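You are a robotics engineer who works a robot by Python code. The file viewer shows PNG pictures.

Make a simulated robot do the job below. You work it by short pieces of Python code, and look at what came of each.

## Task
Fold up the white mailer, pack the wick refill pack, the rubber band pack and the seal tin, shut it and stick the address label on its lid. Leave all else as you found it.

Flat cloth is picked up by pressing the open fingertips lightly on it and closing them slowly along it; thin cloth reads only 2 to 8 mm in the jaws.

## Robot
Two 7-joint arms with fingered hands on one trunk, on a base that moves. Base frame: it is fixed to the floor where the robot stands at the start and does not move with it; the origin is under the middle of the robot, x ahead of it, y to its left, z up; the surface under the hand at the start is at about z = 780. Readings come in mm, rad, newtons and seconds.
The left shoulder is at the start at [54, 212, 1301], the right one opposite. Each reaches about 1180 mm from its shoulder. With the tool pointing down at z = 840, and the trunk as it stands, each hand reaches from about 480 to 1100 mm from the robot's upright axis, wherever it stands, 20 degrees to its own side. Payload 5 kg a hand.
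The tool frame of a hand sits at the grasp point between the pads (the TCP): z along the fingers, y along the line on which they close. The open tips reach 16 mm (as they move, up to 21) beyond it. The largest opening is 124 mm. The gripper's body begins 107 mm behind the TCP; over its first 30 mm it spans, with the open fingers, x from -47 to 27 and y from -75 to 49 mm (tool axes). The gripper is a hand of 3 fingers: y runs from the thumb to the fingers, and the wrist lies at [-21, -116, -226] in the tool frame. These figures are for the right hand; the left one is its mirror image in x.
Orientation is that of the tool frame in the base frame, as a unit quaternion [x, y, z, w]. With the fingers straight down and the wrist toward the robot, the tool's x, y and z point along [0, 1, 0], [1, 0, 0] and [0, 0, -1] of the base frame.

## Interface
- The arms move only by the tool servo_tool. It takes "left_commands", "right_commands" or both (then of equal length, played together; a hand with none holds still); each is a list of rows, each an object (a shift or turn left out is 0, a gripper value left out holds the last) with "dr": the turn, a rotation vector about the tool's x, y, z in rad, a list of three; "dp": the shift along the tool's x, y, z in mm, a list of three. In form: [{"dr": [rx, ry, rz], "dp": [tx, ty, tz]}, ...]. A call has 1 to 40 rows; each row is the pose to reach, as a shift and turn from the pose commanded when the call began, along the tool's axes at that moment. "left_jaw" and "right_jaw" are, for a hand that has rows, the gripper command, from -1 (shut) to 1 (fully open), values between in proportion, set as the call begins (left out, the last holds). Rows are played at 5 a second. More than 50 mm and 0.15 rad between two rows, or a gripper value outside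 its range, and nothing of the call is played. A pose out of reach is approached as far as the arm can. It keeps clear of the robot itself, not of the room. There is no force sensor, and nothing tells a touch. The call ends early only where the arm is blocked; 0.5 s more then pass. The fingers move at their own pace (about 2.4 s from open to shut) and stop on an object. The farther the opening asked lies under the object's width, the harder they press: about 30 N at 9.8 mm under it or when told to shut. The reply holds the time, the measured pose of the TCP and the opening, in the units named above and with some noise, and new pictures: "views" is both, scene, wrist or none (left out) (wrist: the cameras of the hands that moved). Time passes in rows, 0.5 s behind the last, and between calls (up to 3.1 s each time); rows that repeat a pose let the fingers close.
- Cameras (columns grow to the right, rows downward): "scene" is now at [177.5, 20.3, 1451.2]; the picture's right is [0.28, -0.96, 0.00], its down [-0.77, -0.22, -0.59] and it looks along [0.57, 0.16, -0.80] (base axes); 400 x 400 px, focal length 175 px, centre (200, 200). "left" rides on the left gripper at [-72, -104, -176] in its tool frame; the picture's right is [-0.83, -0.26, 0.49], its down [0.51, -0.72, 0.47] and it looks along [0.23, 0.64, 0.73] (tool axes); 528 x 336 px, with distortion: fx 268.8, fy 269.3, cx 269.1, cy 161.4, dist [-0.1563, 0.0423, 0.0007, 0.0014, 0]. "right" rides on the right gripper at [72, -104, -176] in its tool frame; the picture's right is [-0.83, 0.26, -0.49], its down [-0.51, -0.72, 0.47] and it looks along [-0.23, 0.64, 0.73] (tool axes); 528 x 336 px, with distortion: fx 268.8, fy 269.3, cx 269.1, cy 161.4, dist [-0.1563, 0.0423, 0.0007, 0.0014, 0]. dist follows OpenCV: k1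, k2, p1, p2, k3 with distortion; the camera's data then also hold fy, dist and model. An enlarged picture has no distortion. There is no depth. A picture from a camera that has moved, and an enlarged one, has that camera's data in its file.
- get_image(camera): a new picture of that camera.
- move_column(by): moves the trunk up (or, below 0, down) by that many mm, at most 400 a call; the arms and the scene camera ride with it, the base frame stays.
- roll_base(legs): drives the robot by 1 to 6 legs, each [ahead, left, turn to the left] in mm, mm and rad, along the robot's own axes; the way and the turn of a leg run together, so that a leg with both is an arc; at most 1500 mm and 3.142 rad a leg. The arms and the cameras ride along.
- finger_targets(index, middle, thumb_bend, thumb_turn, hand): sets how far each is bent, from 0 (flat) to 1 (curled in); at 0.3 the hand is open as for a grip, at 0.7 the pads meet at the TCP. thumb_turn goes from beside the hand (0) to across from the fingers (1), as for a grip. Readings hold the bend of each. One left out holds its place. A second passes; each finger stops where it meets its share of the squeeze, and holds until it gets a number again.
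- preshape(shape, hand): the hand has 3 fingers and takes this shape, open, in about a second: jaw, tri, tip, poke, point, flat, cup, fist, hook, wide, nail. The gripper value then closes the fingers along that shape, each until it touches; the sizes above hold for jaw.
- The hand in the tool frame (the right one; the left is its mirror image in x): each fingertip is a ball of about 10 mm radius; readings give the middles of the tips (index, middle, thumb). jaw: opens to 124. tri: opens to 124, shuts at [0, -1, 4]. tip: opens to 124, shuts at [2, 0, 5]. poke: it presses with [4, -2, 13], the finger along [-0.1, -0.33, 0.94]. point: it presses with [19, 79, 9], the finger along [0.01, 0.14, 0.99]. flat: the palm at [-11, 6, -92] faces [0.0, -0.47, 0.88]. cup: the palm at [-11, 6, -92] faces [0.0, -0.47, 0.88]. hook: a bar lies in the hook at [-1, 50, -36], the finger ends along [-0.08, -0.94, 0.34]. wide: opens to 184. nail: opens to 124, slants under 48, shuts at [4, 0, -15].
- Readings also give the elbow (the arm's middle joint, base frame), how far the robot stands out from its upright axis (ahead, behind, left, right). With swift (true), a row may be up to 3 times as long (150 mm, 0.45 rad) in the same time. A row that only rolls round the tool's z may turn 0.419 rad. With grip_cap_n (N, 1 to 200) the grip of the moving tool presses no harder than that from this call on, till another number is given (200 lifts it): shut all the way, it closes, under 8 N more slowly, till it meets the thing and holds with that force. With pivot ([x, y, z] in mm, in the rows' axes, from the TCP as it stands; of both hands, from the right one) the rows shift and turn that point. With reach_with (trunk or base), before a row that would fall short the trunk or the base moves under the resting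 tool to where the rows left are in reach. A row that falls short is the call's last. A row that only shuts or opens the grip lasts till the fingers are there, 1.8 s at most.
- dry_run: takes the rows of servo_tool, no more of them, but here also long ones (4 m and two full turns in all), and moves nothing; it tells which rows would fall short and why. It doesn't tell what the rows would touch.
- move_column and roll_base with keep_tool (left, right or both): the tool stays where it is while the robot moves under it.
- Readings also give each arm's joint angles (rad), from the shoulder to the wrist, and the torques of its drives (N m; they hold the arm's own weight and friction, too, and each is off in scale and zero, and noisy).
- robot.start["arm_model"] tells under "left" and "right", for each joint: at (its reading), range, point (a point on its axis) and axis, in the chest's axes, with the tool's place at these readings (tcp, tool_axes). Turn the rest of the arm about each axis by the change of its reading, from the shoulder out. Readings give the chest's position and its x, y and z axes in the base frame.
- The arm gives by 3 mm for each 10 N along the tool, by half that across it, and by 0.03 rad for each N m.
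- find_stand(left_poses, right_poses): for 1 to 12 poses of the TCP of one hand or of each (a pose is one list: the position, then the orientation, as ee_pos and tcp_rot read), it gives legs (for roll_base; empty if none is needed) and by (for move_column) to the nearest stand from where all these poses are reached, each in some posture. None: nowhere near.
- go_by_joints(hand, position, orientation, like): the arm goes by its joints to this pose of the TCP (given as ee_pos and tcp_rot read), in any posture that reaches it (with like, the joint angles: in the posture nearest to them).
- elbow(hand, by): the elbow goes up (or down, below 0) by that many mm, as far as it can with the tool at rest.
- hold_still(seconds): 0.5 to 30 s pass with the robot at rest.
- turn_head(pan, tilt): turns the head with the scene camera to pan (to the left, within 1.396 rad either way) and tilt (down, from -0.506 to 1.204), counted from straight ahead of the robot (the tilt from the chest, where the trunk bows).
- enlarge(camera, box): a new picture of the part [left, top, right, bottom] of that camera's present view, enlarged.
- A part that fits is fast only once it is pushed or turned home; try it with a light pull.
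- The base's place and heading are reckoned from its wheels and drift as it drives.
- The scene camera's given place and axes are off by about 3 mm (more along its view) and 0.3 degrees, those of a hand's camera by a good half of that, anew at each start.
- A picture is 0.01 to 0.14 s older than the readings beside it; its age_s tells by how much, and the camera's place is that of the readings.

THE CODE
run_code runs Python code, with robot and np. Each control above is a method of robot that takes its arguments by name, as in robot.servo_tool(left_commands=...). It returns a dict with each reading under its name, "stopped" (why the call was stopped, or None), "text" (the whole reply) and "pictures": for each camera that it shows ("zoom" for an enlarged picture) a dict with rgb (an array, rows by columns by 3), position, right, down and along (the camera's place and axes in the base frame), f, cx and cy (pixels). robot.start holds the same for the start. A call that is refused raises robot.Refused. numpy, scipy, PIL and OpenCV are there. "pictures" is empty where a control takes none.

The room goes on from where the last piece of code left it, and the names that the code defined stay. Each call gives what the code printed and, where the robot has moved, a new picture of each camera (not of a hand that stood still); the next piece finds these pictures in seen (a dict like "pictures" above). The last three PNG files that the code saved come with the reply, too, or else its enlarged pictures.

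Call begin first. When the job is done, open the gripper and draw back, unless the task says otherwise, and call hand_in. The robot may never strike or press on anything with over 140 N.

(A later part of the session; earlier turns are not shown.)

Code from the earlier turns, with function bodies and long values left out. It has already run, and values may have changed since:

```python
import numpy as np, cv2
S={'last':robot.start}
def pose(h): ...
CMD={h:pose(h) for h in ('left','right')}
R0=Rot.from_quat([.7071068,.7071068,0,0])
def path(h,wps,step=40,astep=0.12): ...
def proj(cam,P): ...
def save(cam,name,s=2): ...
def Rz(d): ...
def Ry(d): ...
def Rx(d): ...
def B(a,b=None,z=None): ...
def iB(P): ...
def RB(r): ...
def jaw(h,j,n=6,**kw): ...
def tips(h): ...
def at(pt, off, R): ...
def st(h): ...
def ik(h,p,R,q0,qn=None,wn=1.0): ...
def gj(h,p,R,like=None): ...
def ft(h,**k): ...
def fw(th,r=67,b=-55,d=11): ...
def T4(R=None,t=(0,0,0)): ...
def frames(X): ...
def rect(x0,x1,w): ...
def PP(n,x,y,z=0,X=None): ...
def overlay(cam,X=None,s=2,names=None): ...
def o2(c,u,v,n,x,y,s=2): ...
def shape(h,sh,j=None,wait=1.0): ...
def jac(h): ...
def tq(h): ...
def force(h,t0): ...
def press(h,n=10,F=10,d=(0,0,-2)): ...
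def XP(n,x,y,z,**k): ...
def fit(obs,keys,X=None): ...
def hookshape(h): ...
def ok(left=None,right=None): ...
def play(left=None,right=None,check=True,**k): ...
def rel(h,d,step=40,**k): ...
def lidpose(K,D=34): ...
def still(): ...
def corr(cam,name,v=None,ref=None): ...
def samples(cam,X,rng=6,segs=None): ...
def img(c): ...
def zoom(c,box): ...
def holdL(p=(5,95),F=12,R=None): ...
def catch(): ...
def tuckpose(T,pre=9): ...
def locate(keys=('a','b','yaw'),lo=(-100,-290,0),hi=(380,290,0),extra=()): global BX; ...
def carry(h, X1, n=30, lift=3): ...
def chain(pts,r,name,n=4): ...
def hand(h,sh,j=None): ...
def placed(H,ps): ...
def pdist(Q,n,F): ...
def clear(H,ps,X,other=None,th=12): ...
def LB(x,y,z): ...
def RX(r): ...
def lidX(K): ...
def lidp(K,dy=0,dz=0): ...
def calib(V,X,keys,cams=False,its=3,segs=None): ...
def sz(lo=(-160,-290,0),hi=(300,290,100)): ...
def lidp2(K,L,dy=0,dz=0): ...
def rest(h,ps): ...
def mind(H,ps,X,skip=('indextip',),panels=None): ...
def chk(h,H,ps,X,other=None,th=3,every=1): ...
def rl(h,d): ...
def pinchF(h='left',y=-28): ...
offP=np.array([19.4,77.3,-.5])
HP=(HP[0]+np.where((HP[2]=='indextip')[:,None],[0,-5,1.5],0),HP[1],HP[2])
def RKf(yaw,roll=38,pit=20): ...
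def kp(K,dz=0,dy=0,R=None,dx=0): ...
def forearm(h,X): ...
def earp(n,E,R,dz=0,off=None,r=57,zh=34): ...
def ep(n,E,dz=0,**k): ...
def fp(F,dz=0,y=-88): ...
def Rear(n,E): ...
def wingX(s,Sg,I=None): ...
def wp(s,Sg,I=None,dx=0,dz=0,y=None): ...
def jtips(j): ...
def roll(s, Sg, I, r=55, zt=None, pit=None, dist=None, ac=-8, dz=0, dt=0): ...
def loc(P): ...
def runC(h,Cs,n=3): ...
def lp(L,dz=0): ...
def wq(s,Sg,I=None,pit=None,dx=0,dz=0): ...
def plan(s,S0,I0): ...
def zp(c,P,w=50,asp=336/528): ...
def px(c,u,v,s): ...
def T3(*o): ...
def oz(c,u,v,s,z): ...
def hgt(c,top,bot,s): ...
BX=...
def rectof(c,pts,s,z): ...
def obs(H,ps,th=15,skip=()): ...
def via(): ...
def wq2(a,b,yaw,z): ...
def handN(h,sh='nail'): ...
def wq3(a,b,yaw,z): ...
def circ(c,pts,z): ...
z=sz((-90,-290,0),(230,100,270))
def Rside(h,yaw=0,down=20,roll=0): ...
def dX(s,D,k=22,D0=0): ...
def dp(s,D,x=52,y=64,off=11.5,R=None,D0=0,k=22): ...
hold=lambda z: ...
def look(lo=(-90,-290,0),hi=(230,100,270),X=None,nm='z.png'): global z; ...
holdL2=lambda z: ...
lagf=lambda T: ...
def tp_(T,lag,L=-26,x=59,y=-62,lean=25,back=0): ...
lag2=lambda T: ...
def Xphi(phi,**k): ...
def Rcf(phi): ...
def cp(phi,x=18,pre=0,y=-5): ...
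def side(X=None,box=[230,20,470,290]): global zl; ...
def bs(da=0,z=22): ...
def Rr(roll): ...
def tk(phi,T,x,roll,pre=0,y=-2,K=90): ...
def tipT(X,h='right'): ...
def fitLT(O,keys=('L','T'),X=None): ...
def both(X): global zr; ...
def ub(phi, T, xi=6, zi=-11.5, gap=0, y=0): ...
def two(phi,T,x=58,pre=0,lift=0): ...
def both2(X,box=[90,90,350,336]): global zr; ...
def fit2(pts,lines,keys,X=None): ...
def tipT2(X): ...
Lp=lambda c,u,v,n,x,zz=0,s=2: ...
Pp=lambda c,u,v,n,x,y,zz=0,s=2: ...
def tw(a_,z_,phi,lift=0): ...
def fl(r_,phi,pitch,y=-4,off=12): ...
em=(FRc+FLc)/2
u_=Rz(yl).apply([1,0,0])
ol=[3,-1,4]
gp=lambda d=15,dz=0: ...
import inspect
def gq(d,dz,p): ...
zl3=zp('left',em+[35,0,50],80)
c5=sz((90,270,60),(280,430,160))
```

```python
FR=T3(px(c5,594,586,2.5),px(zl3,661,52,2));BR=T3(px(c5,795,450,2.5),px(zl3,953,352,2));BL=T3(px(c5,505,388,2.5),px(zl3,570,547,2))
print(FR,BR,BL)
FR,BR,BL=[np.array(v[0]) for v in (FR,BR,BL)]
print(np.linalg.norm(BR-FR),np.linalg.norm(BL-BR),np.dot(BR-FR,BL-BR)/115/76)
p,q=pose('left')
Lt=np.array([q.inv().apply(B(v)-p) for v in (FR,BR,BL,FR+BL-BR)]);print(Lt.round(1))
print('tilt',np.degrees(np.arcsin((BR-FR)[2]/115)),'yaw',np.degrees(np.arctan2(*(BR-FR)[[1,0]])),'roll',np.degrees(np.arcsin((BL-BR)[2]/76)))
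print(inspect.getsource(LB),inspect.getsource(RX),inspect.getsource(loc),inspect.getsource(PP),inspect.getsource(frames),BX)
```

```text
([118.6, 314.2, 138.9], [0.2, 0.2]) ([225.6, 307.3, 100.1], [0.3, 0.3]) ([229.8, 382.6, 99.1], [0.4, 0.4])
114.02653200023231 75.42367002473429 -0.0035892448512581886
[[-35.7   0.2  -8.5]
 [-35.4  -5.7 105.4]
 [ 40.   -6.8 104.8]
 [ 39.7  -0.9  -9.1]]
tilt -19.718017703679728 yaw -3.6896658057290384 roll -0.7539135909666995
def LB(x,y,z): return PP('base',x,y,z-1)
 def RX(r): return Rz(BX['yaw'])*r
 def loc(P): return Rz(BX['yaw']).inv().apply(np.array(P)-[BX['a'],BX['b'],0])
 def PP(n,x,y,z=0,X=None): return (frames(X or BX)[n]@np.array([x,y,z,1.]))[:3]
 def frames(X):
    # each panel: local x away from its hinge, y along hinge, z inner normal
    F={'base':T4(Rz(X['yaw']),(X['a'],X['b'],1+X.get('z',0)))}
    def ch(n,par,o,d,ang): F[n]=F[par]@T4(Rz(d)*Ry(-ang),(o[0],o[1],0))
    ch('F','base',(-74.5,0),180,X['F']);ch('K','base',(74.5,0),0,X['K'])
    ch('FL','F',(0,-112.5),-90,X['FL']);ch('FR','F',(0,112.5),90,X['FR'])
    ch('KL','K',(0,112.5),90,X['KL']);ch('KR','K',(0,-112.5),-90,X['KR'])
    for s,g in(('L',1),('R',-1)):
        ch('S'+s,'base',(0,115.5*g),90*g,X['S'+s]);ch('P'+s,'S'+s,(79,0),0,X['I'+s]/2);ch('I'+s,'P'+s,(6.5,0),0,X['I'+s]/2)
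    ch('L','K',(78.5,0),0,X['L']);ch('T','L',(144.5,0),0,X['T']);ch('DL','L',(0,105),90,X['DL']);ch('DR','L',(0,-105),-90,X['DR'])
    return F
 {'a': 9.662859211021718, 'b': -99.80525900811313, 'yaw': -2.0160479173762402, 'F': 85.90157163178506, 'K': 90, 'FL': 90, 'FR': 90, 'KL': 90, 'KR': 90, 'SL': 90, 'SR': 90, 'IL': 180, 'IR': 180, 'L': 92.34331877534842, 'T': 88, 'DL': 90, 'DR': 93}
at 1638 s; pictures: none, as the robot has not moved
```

```python
oF=(Lt[1]+Lt[2])/2; print(oF)
def lidz(x): 
    # top of lid at box-local x
    return 80.5-(74.5-x)*np.tan(np.radians(2.2))
def lp(x=56.7,y=-21.6,h=0,p=78,yaw=0,roll=0): return at(LB(x,y,lidz(x)+h),oF,RX(Rz(yaw)*Rx(roll)*Ry(-p)*R0))
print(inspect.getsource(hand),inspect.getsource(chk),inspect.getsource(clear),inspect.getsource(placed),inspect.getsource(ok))
w=[at([60,340,200],ol,Rz(-3.6)*Ry(-76)*R0),at([0,100,200],ol,Rz(-3)*Ry(-78)*R0),lp(h=80),lp(h=30)]
rows=path('left',w+[lp(h=0)],step=40)
print(len(rows),ok(rows,None))
```

```text
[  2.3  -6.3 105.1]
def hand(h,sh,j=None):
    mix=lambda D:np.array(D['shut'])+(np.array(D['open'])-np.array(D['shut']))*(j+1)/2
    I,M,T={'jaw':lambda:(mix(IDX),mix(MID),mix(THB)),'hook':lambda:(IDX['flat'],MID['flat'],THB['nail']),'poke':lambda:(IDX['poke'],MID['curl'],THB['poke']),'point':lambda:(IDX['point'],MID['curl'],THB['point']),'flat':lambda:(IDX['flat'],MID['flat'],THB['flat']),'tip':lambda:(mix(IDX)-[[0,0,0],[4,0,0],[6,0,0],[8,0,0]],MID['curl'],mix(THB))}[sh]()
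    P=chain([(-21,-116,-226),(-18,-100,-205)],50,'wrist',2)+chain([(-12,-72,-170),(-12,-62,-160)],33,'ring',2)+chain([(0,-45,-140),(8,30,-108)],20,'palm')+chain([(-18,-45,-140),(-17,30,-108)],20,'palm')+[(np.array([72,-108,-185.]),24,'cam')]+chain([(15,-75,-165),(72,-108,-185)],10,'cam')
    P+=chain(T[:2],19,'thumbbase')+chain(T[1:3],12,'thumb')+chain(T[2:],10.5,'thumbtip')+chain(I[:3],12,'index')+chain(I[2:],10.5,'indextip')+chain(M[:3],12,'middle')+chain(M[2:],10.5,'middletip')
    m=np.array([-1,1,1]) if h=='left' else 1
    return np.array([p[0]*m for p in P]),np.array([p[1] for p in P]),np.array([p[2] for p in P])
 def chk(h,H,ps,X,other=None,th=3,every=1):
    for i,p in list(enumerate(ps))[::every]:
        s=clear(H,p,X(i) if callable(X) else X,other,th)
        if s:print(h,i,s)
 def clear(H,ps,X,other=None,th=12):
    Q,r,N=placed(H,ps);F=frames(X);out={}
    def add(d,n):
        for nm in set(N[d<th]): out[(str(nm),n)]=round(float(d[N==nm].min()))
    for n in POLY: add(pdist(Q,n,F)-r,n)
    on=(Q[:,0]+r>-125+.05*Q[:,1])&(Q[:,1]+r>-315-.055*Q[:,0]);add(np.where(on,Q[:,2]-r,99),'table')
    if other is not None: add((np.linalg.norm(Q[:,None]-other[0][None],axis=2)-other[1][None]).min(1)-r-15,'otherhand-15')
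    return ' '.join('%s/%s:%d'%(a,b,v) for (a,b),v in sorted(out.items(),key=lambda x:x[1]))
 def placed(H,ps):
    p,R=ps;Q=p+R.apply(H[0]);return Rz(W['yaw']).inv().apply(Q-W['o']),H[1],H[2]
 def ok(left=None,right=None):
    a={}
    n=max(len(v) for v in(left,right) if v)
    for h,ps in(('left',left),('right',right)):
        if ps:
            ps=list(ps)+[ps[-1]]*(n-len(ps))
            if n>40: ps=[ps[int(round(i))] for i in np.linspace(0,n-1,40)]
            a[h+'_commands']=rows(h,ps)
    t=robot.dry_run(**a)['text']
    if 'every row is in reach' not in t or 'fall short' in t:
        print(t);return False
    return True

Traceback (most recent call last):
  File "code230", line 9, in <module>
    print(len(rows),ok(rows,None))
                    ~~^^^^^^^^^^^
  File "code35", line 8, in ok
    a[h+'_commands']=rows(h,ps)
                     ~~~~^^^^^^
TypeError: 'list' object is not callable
at 1638 s; pictures: none, as the robot has not moved
```

```python
def rows(h,ps):
    p0,r0=CMD[h]
    return [{'dp':[float(x) for x in r0.inv().apply(p-p0)],'dr':[float(x) for x in (r0.inv()*r).as_rotvec()]} for p,r in ps]
print(type(w))
wl=[at([60,340,200],ol,Rz(-3.6)*Ry(-76)*R0),at([0,100,200],ol,Rz(-3)*Ry(-78)*R0),lp(h=80),lp(h=30)]
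ps_=path('left',wl+[lp(h=0)],step=40)
print(len(ps_),ok(ps_,None))
HS=hand('left','jaw',-1)
for p_ in (70,74,78,82): print(p_,clear(HS,lp(p=p_),BX,th=25))
print(type(at),type(img),type(hgt),type(px), type(fit), type(rest))
```

```text
<class 'list'>
19 True
70 thumb/F:16 thumbbase/F:20 thumb/L:20 thumbtip/F:21 thumbtip/L:21 thumb/T:21 thumbtip/T:22
74 thumb/F:6 thumb/L:12 thumb/T:12 thumbtip/F:13 thumbtip/L:13 thumbbase/F:14 thumbtip/T:14
78 thumb/F:-3 thumb/L:3 thumb/T:4 thumbtip/L:5 thumbtip/T:5 thumbtip/F:6 thumbbase/F:9 thumbbase/L:21 thumbbase/T:21
82 thumb/F:-13 thumb/L:-6 thumb/T:-5 thumbtip/L:-4 thumbtip/T:-3 thumbtip/F:2 thumbbase/F:9 thumbbase/L:19 thumbbase/T:19 middletip/L:23 indextip/L:23
<class 'function'> <class 'function'> <class 'function'> <class 'function'> <class 'function'> <class 'function'>
at 1638 s; pictures: scene
```

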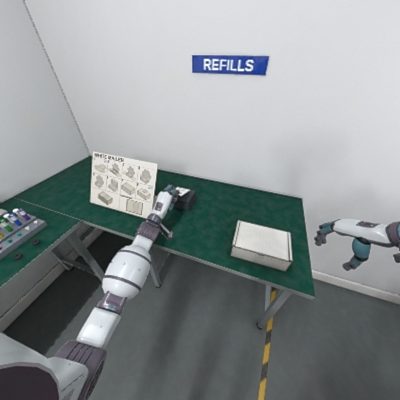

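```python
look((-80,-230,60),(100,30,90),nm='lid.png');zlid=z
wl=[at([60,340,200],ol,Rz(-3.6)*Ry(-73)*R0),at([0,100,200],ol,Rz(-3)*Ry(-73)*R0),lp(h=70,p=73),lp(h=25,p=73)]
r=play(left=path('left',wl,step=15),quiet=True);still()
st('left')
look((-80,-200,60),(100,-30,150),nm='z.png')
cl=img('left');save(cl,'l.png',2)
```

```text
left bend [0.7, 0.71, 0.7, 1.0] tips(tool) [[-9.5, 8.6, 4.0], [15.4, 8.8, 4.5], [-2.0, -8.0, 2.9]] 
  tips(work) [[-27.1, -132.1, 149.9], [-25.7, -107.2, 149.9], [-32.7, -124.4, 134.3]] q [0.618, 0.22, -1.03, 1.756, 1.576, 1.025, -1.504]
at 1650 s; pictures: scene, left, lid.png, z.png, l.png
```

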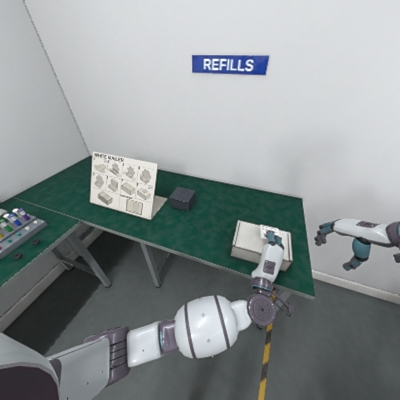

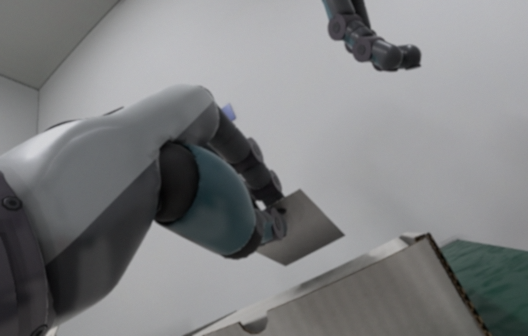

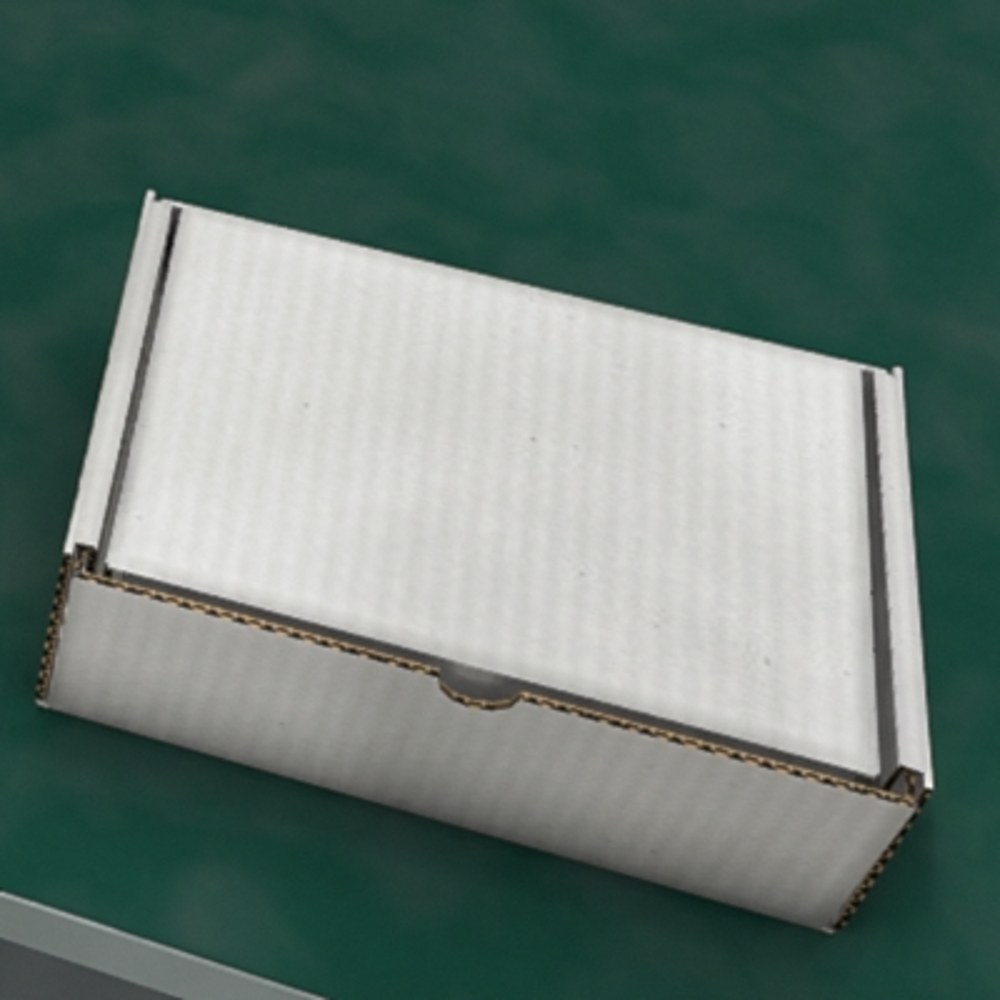

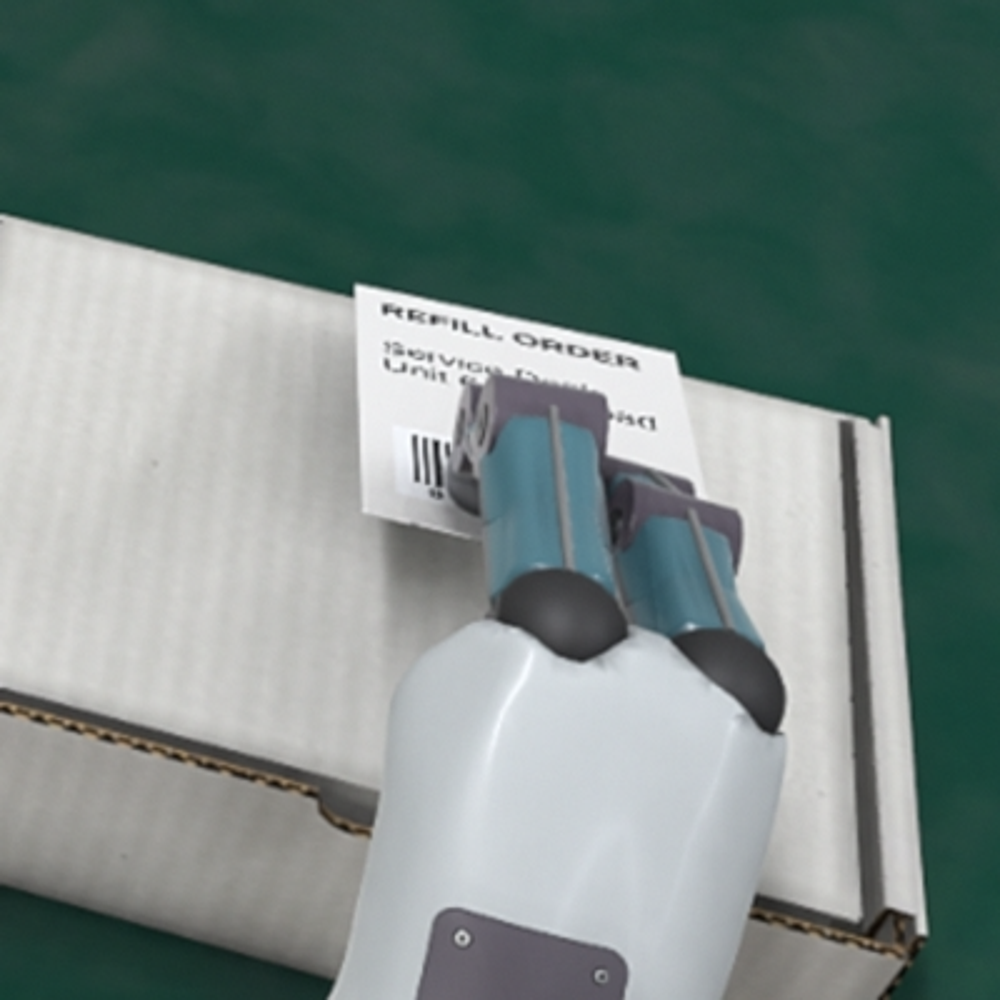

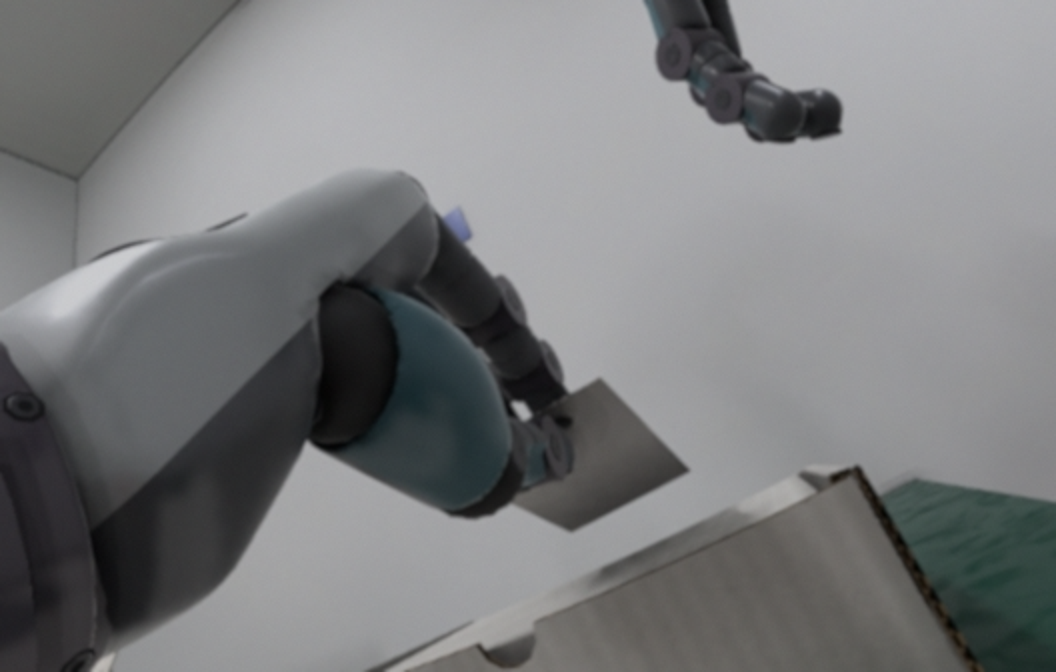

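```python
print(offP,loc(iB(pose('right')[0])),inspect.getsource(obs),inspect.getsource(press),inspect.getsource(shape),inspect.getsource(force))
OL=placed(HS,lp(p=73))
for yw in (30,50,70,90):
  for pt in (0,20,40):
    P_=at(LB(48,-21.6,95),offP,RX(Rz(yw)*Ry(-pt)*R0))
    print(yw,pt,clear(HP,P_,BX,other=OL,th=25),'|',ok(None,[P_,P_]))
cc=zoom('scene',[120,188,160,224]);save(cc,'card.png',2.5)
```

```text
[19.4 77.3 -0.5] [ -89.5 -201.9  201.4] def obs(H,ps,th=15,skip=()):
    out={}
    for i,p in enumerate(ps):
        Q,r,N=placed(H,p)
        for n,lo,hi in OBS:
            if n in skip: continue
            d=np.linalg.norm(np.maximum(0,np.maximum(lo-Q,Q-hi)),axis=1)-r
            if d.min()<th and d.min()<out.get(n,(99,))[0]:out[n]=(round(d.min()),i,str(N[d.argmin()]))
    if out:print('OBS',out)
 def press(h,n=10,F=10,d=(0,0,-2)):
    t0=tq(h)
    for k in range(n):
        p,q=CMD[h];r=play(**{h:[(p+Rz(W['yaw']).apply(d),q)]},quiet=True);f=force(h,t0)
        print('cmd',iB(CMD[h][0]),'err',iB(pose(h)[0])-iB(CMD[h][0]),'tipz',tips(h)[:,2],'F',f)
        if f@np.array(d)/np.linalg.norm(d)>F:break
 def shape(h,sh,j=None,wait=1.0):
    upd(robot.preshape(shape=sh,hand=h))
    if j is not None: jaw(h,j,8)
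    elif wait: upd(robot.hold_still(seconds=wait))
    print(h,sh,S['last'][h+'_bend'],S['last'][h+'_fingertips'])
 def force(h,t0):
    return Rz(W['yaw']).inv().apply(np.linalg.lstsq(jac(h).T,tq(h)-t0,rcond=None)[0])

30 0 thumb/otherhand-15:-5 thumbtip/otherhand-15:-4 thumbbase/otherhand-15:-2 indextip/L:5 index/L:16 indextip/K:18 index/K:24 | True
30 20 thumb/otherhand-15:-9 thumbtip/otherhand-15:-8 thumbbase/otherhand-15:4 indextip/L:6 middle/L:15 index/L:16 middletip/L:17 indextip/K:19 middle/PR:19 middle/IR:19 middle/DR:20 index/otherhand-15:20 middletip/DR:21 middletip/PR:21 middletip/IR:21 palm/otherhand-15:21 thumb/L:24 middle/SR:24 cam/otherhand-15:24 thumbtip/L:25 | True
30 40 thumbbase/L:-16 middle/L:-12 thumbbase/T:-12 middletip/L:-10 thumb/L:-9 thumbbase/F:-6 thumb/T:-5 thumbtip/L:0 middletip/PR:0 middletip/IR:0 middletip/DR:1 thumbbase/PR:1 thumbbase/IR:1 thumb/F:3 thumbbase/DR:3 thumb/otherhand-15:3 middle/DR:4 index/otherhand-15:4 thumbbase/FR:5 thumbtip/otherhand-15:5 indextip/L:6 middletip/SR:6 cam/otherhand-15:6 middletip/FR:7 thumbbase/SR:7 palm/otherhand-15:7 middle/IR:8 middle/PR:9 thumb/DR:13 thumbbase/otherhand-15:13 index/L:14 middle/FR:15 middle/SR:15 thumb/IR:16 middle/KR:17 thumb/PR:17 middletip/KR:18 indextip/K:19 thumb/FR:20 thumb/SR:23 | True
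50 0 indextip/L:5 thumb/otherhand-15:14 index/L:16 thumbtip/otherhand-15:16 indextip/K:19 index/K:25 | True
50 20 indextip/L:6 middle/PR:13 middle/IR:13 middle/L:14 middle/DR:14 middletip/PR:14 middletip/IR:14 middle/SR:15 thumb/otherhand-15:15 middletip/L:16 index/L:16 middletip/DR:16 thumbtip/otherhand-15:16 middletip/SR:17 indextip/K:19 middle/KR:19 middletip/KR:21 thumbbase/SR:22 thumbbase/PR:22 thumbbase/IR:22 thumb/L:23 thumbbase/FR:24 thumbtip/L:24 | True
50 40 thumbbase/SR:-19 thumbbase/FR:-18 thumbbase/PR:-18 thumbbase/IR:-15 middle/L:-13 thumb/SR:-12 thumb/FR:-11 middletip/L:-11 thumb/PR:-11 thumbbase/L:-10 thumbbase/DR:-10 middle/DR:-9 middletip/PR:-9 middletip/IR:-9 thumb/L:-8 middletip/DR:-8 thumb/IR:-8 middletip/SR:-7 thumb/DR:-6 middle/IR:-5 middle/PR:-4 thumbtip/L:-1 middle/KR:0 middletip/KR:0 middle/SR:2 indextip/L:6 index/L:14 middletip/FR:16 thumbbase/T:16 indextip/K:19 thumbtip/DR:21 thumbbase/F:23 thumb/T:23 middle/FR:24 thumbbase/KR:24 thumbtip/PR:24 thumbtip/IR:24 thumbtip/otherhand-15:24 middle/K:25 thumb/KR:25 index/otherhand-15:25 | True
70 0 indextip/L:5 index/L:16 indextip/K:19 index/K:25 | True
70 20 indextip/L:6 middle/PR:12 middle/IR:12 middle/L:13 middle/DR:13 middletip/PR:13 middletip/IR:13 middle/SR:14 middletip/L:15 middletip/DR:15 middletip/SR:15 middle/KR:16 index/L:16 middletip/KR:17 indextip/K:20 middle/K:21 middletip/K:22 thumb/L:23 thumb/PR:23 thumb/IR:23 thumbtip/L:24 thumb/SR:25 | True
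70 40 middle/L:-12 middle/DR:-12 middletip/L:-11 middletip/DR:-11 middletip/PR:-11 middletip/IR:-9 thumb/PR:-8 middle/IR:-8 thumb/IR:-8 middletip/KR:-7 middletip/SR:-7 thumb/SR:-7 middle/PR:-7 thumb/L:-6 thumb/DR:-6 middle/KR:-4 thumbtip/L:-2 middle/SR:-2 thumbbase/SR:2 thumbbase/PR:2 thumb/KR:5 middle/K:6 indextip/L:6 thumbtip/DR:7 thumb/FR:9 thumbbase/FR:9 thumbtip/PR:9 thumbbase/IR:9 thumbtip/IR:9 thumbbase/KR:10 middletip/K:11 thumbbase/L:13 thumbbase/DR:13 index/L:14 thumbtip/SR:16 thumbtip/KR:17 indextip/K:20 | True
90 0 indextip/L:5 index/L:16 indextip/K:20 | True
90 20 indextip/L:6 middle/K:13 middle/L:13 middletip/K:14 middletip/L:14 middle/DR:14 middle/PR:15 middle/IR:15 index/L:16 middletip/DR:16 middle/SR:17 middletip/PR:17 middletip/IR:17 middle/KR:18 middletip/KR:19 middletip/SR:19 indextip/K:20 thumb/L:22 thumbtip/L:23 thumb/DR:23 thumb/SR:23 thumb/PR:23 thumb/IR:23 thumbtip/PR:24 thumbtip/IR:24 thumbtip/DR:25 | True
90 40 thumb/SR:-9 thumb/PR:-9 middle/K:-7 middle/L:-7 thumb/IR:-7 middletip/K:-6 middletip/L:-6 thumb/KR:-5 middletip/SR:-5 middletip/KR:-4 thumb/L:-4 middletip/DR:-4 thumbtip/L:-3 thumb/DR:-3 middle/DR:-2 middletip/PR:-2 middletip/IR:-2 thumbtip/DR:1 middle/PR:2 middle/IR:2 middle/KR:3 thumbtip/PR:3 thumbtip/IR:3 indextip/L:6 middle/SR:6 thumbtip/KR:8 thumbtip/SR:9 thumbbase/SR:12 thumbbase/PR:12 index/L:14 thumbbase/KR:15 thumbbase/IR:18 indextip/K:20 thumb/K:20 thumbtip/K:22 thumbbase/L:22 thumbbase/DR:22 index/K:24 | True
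at 1650 s; pictures: scene, card.png
```

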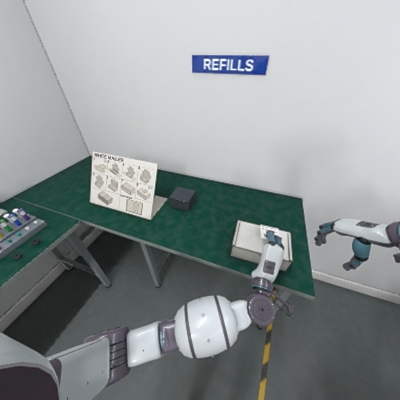

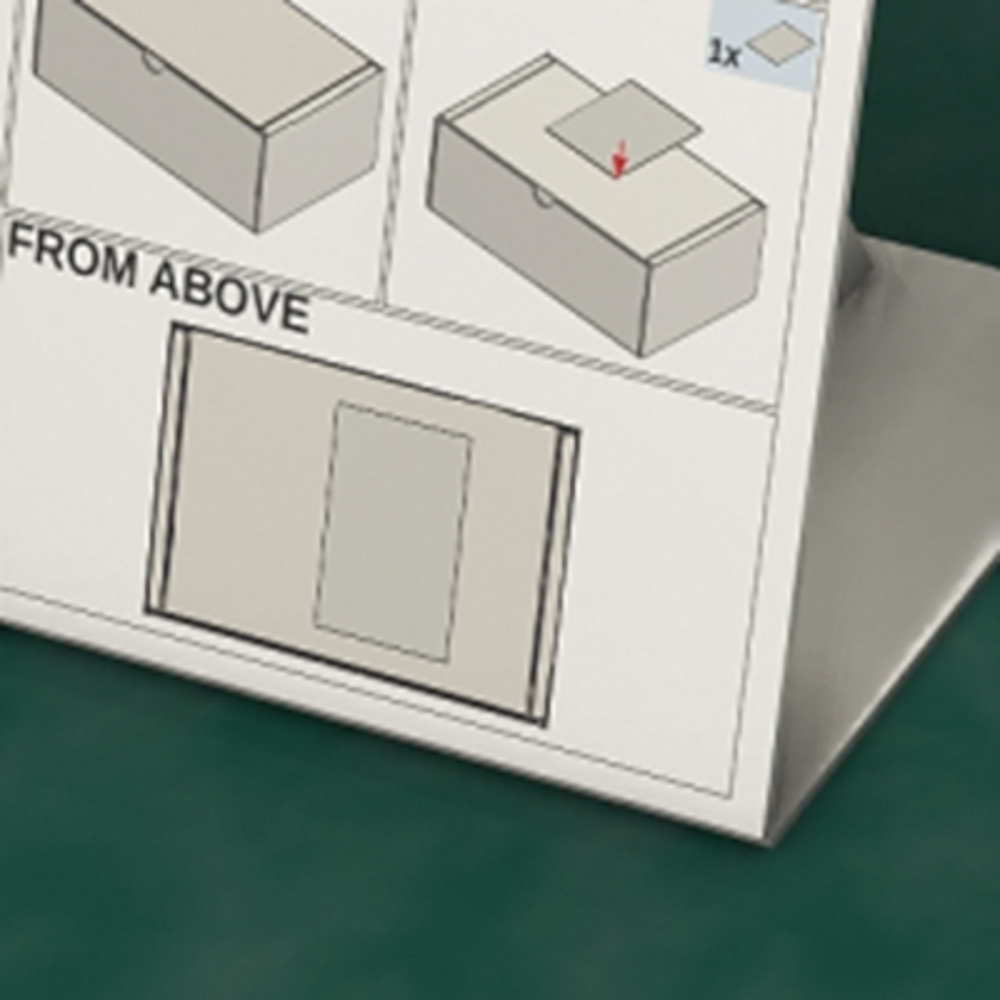

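```python
p0=pose('right')
r=play(right=path('right',[(B(LB(-40,-270,250)),RB(RX(Rz(70)*R0)))],step=30),quiet=True)
shape('right','point',wait=3.0);st('right')
RP=RX(Rz(90)*Ry(-3)*R0)
def rp(x,y,z): return at(LB(x,y,z),offP,RP)
ps_=path('right',[rp(60,-150,200),rp(75,-70,150)],step=25)
chk('right',HP,ps_,BX,other=placed(HS,CMD['left']),th=20)
r=play(right=ps_,quiet=True);still();st('right')
cr=img('right');save(cr,'r.png',2)
look((-80,-200,60),(100,-30,150),nm='z.png')
```

```text
right point [0.28, 1.0, 1.0, 0.87] [[19.2, 78.3, 0.0], [-13.8, -7.9, -69.4], [23.2, 37.5, -32.0]]
right bend [0.28, 1.0, 1.0, 0.87] tips(tool) [[19.2, 78.3, 0.0], [-13.8, -7.9, -69.4], [23.2, 37.5, -32.0]] 
  tips(work) [[-30.5, -287.3, 251.2], [-32.5, -379.9, 320.1], [-49.6, -323.7, 282.9]] q [1.059, 1.054, -0.506, 1.735, 1.667, -1.403, -0.757]
right bend [0.28, 1.0, 1.0, 0.87] tips(tool) [[19.2, 78.3, 0.0], [-13.8, -7.9, -69.4], [22.4, 37.1, -32.4]] 
  tips(work) [[81.7, -171.4, 151.0], [111.8, -262.1, 215.8], [77.2, -214.1, 181.2]] q [1.29, 0.616, -0.709, 1.185, 1.583, -1.517, -1.223]
at 1659 s; pictures: scene, right, r.png, z.png
```

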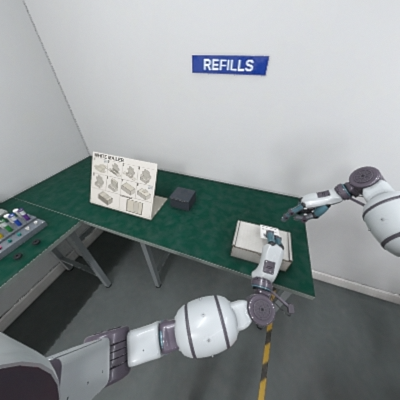

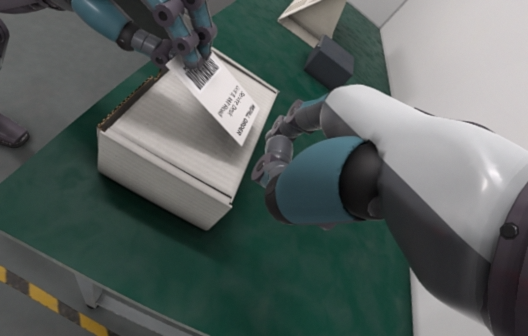

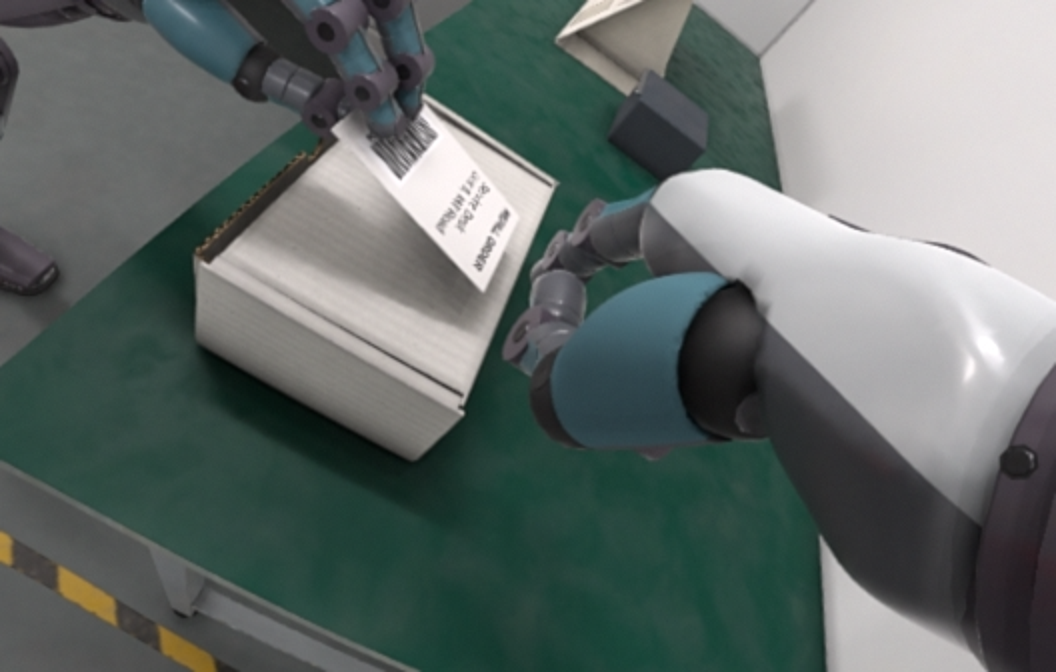

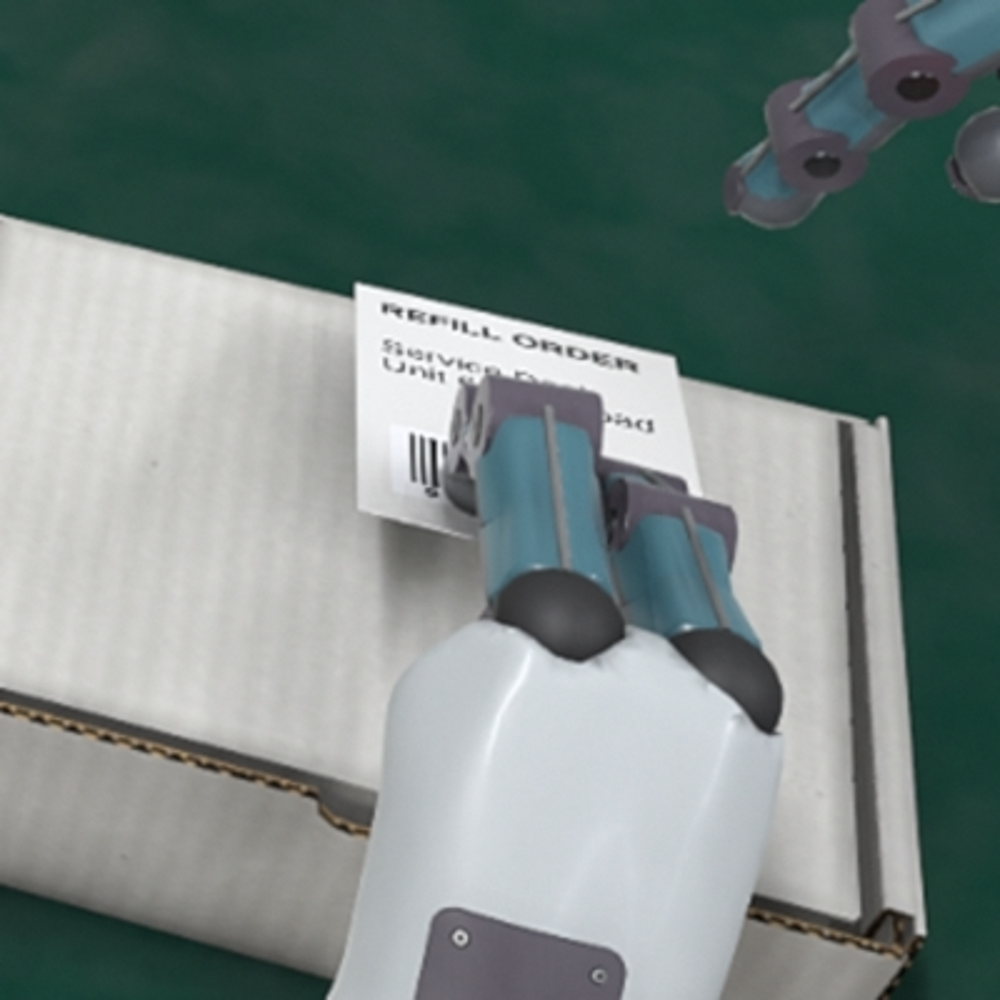

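```python
r=play(left=path('left',[lp(h=5,p=73)],step=5),quiet=True);still()
zr=zp('right',LB(10,-21,90),100);save(zr,'r.png',2)
look((-80,-200,60),(100,-30,150),nm='z.png')
p,q=pose('left')
for t in Lt: print(loc(iB(p+q.apply(t))).round(1),(proj(zr,p+q.apply(t))[0]*2).round(),(proj(z,p+q.apply(t))[0]*2.5).round())
```

```text
[-50.4 -59.6 123.2] [280. 193.] [702. 655.]
[ 56.8 -58.8  84.3] [663. 571.] [648. 405.]
[55.7 16.6 83.5] [747. 386.] [337. 336.]
[-51.5  15.8 122.4] [441.  39.] [345. 569.]
at 1661 s; pictures: scene, left, r.png, z.png
```

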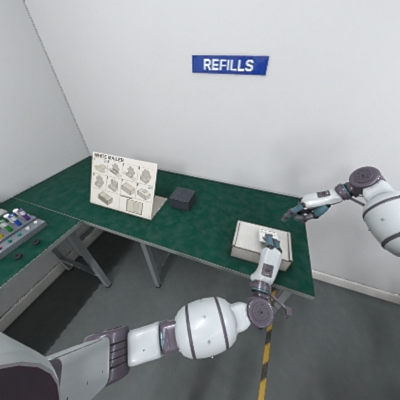

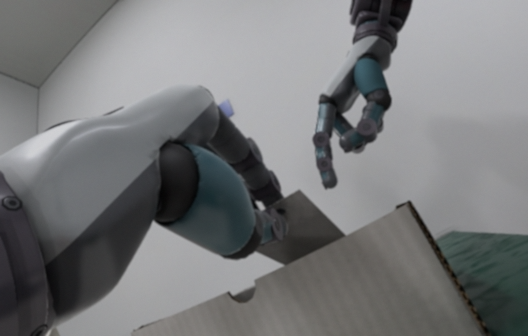

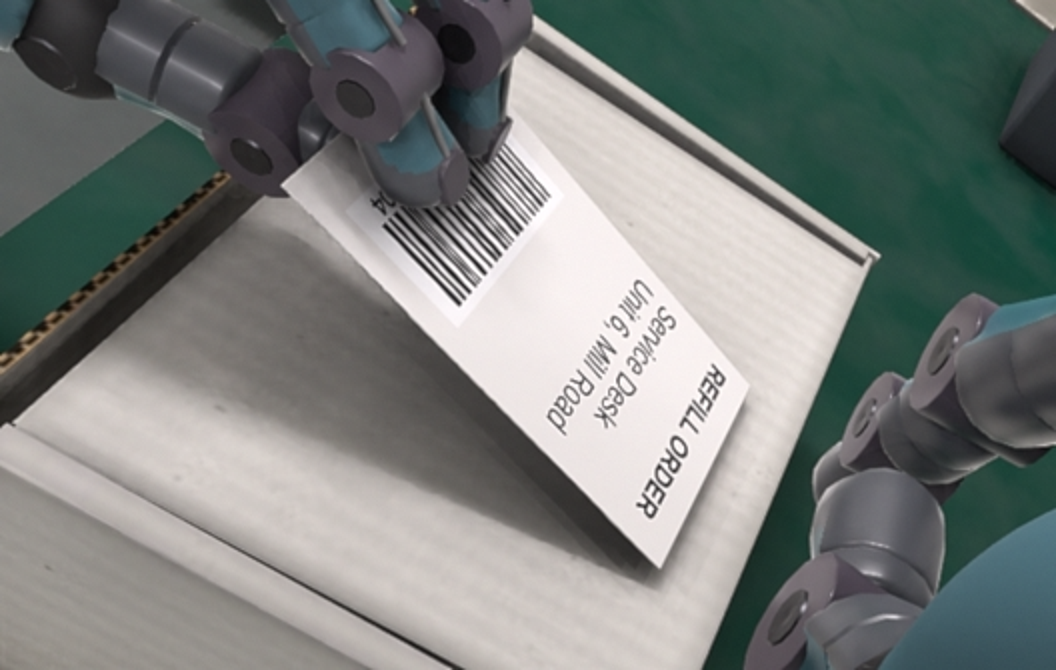

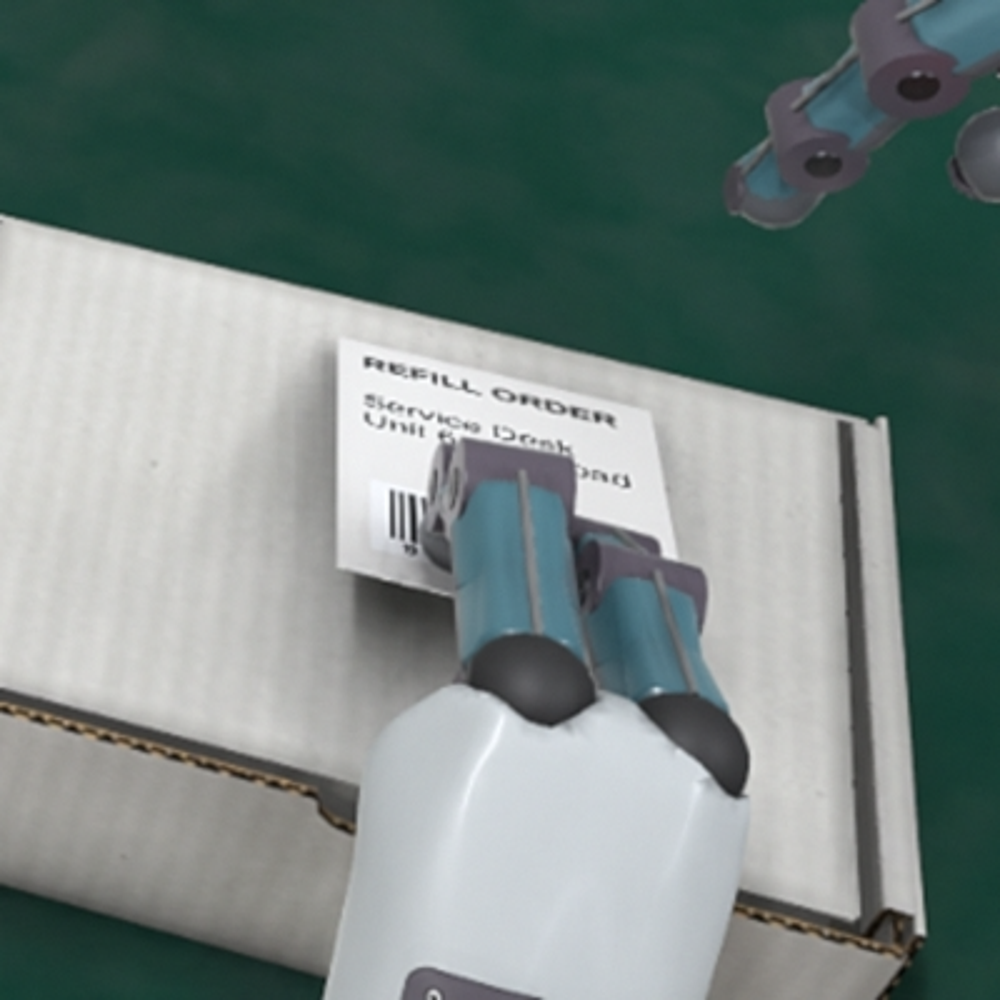

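```python
A=T3(px(z,649,408,2.5),px(zr,661,569,2));Bq=T3(px(z,339,337,2.5),px(zr,750,385,2))
print(A,loc(A[0]),Bq,loc(Bq[0]))
print('front right on plane',loc(oz(zr,281,186,2,123)),'front left',loc(oz(z,338,566,2.5,122.4)))
for u,v in((0,214),(400,307),(838,420)): print('back edge',loc(oz(z,u,v,2.5,80.5)))
for u,v in((0,689),(300,771),(860,918)): print('front edge',loc(oz(z,u,v,2.5,75)))
for u,v,h_ in((181,209,80),(108,567,75),(862,370,80),(877,778,75)): print('lid corners',loc(oz(zlid,u,v,2.5,h_)))
for u,v,h_ in((872,262,80.5),(703,669,80.5)): print('right cam back edge',loc(oz(zr,u,v,2,h_)))
```

```text
([63.3, -160.6, 84.6], [0.1, 0.1]) [ 55.7 -58.9  84.6] ([65.9, -85.2, 83.9], [0.5, 0.5]) [55.7 16.6 83.9]
front right on plane [-51.4 -57.2 123. ] front left [-51.   17.5 122.4]
back edge [ 73.3 105.3  80.5]
back edge [74.   1.6 80.5]
back edge [  70.9 -105.1   80.5]
front edge [-72.7  82.4  75. ]
front edge [-72.6  14.1  75. ]
front edge [ -70.9 -105.6   75. ]
lid corners [ 70.9 105.1  80. ]
lid corners [-72.4 103.8  75. ]
lid corners [  71.5 -105.4   80. ]
lid corners [ -72.4 -104.8   75. ]
right cam back edge [ 75.6 108.7  80.5]
right cam back edge [ 75.6 -75.2  80.5]
at 1661 s; pictures: none, as the robot has not moved
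```

```python
r=play(left=path('left',[lp(x=57.5,y=-22,h=0.8,p=73)],step=1.5),quiet=True)
ps_=path('right',[rp(54,-21.6,125),rp(50.5,-21.6,101)],step=10)
chk('right',HP,ps_,BX,other=placed(HS,CMD['left']),th=12)
r=play(right=ps_,quiet=True);still()
print([loc(t).round(1) for t in tips('right')],[loc(t).round(1) for t in tips('left')])
zr=zp('right',LB(10,-21,90),100);save(zr,'r.png',2)
look((-80,-200,60),(100,-30,150),nm='z.png')
```

```text
right 8 indextip/L:11
[array([ 48.7, -21.1, 102.1]), array([  82. , -110.7,  166.9]), array([ 45.6, -63.9, 132.3])] [array([-34.3, -32.3, 122.6]), array([-34.2,  -8.6, 122.8]), array([-40.2, -24.8, 107.7])]
at 1665 s; pictures: scene, right, left, r.png, z.png
```

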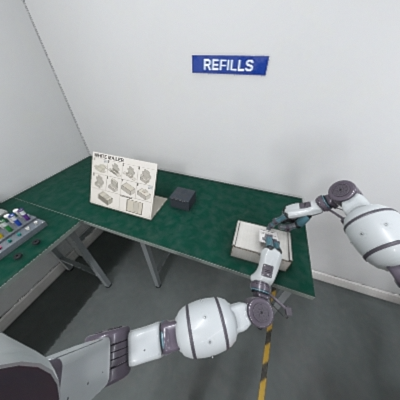

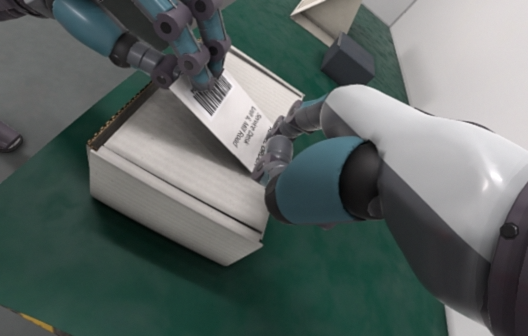

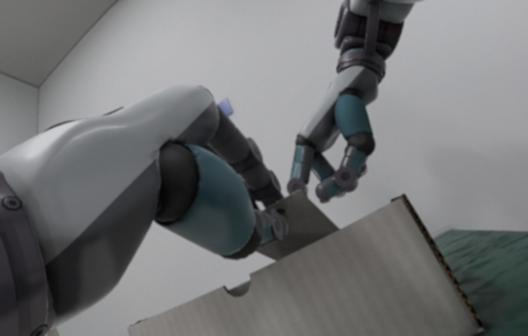

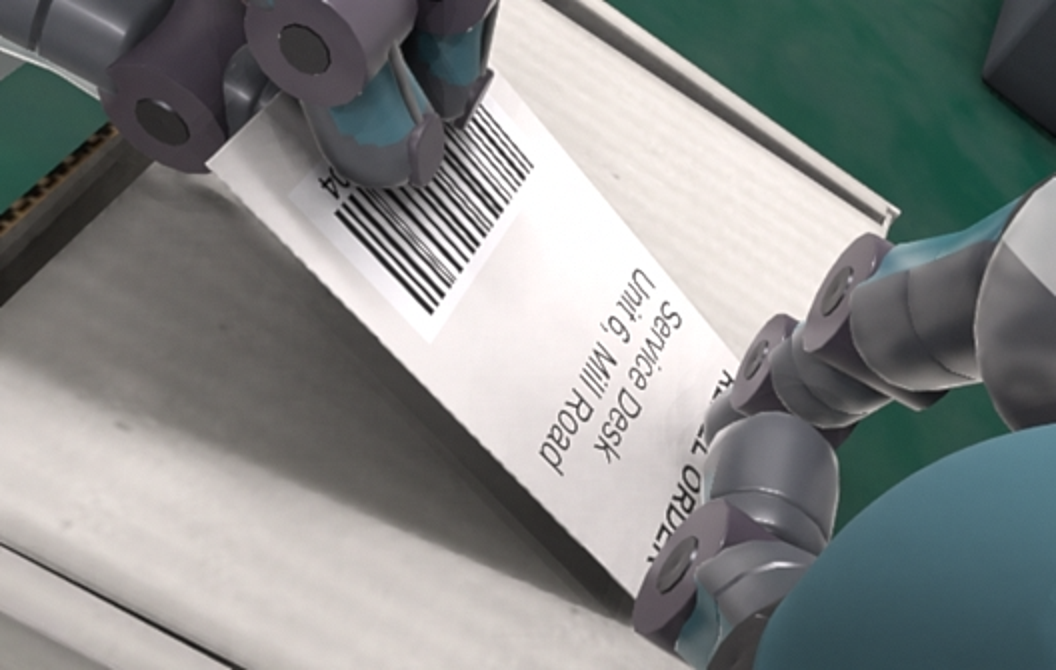

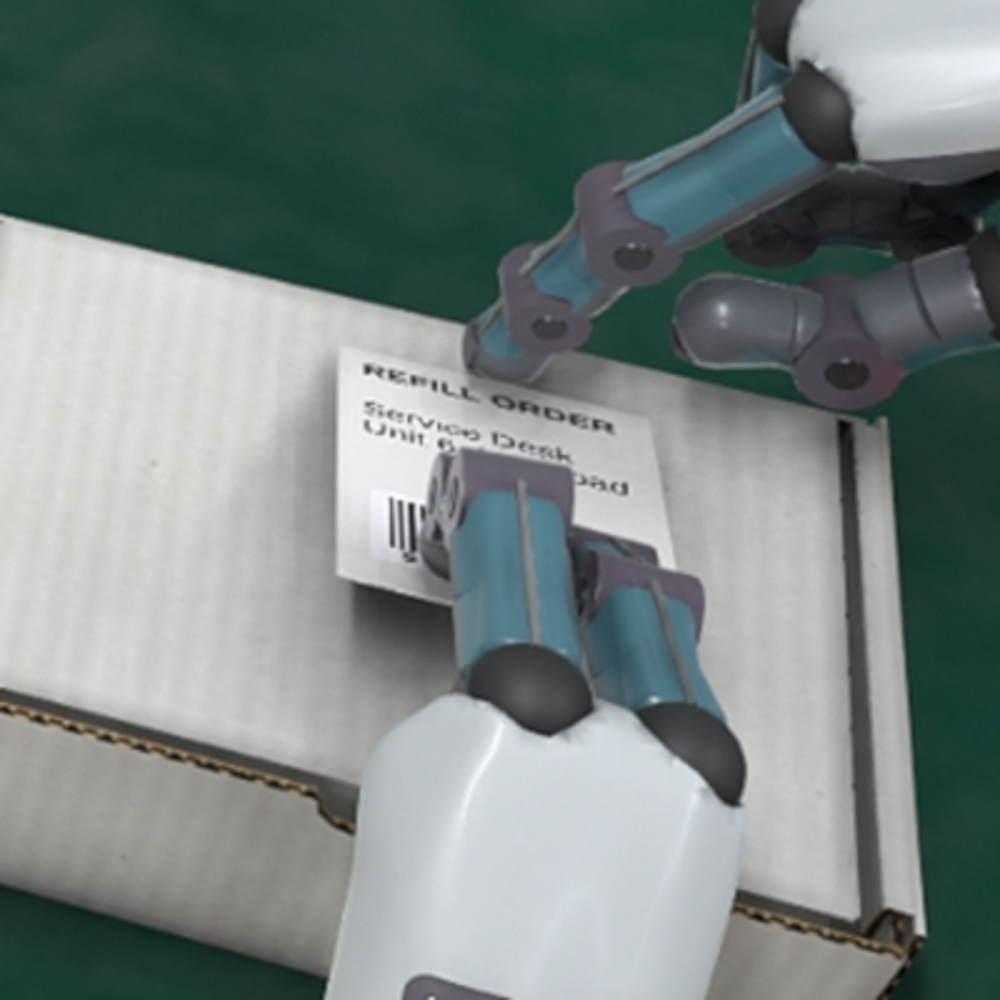

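```python
t0r=tq('right')
r=play(right=path('right',[rp(53,-21.6,97),rp(53,-21.6,92.4)],step=1.5),quiet=True);still()
print([loc(t).round(1) for t in tips('right')],force('right',t0r))
z=sz(LB(20,-70,70),LB(75,25,110));save(z,'z.png',2.5)
zr=zp('right',LB(10,-21,90),100);save(zr,'r.png',2)
```

```text
[array([ 51.9, -21.4,  92.3]), array([  85.2, -111. ,  157.1]), array([ 48.8, -64.2, 122.5])] [-0.5 -0.  -0.5]
at 1667 s; pictures: scene, right, z.png, r.png
```

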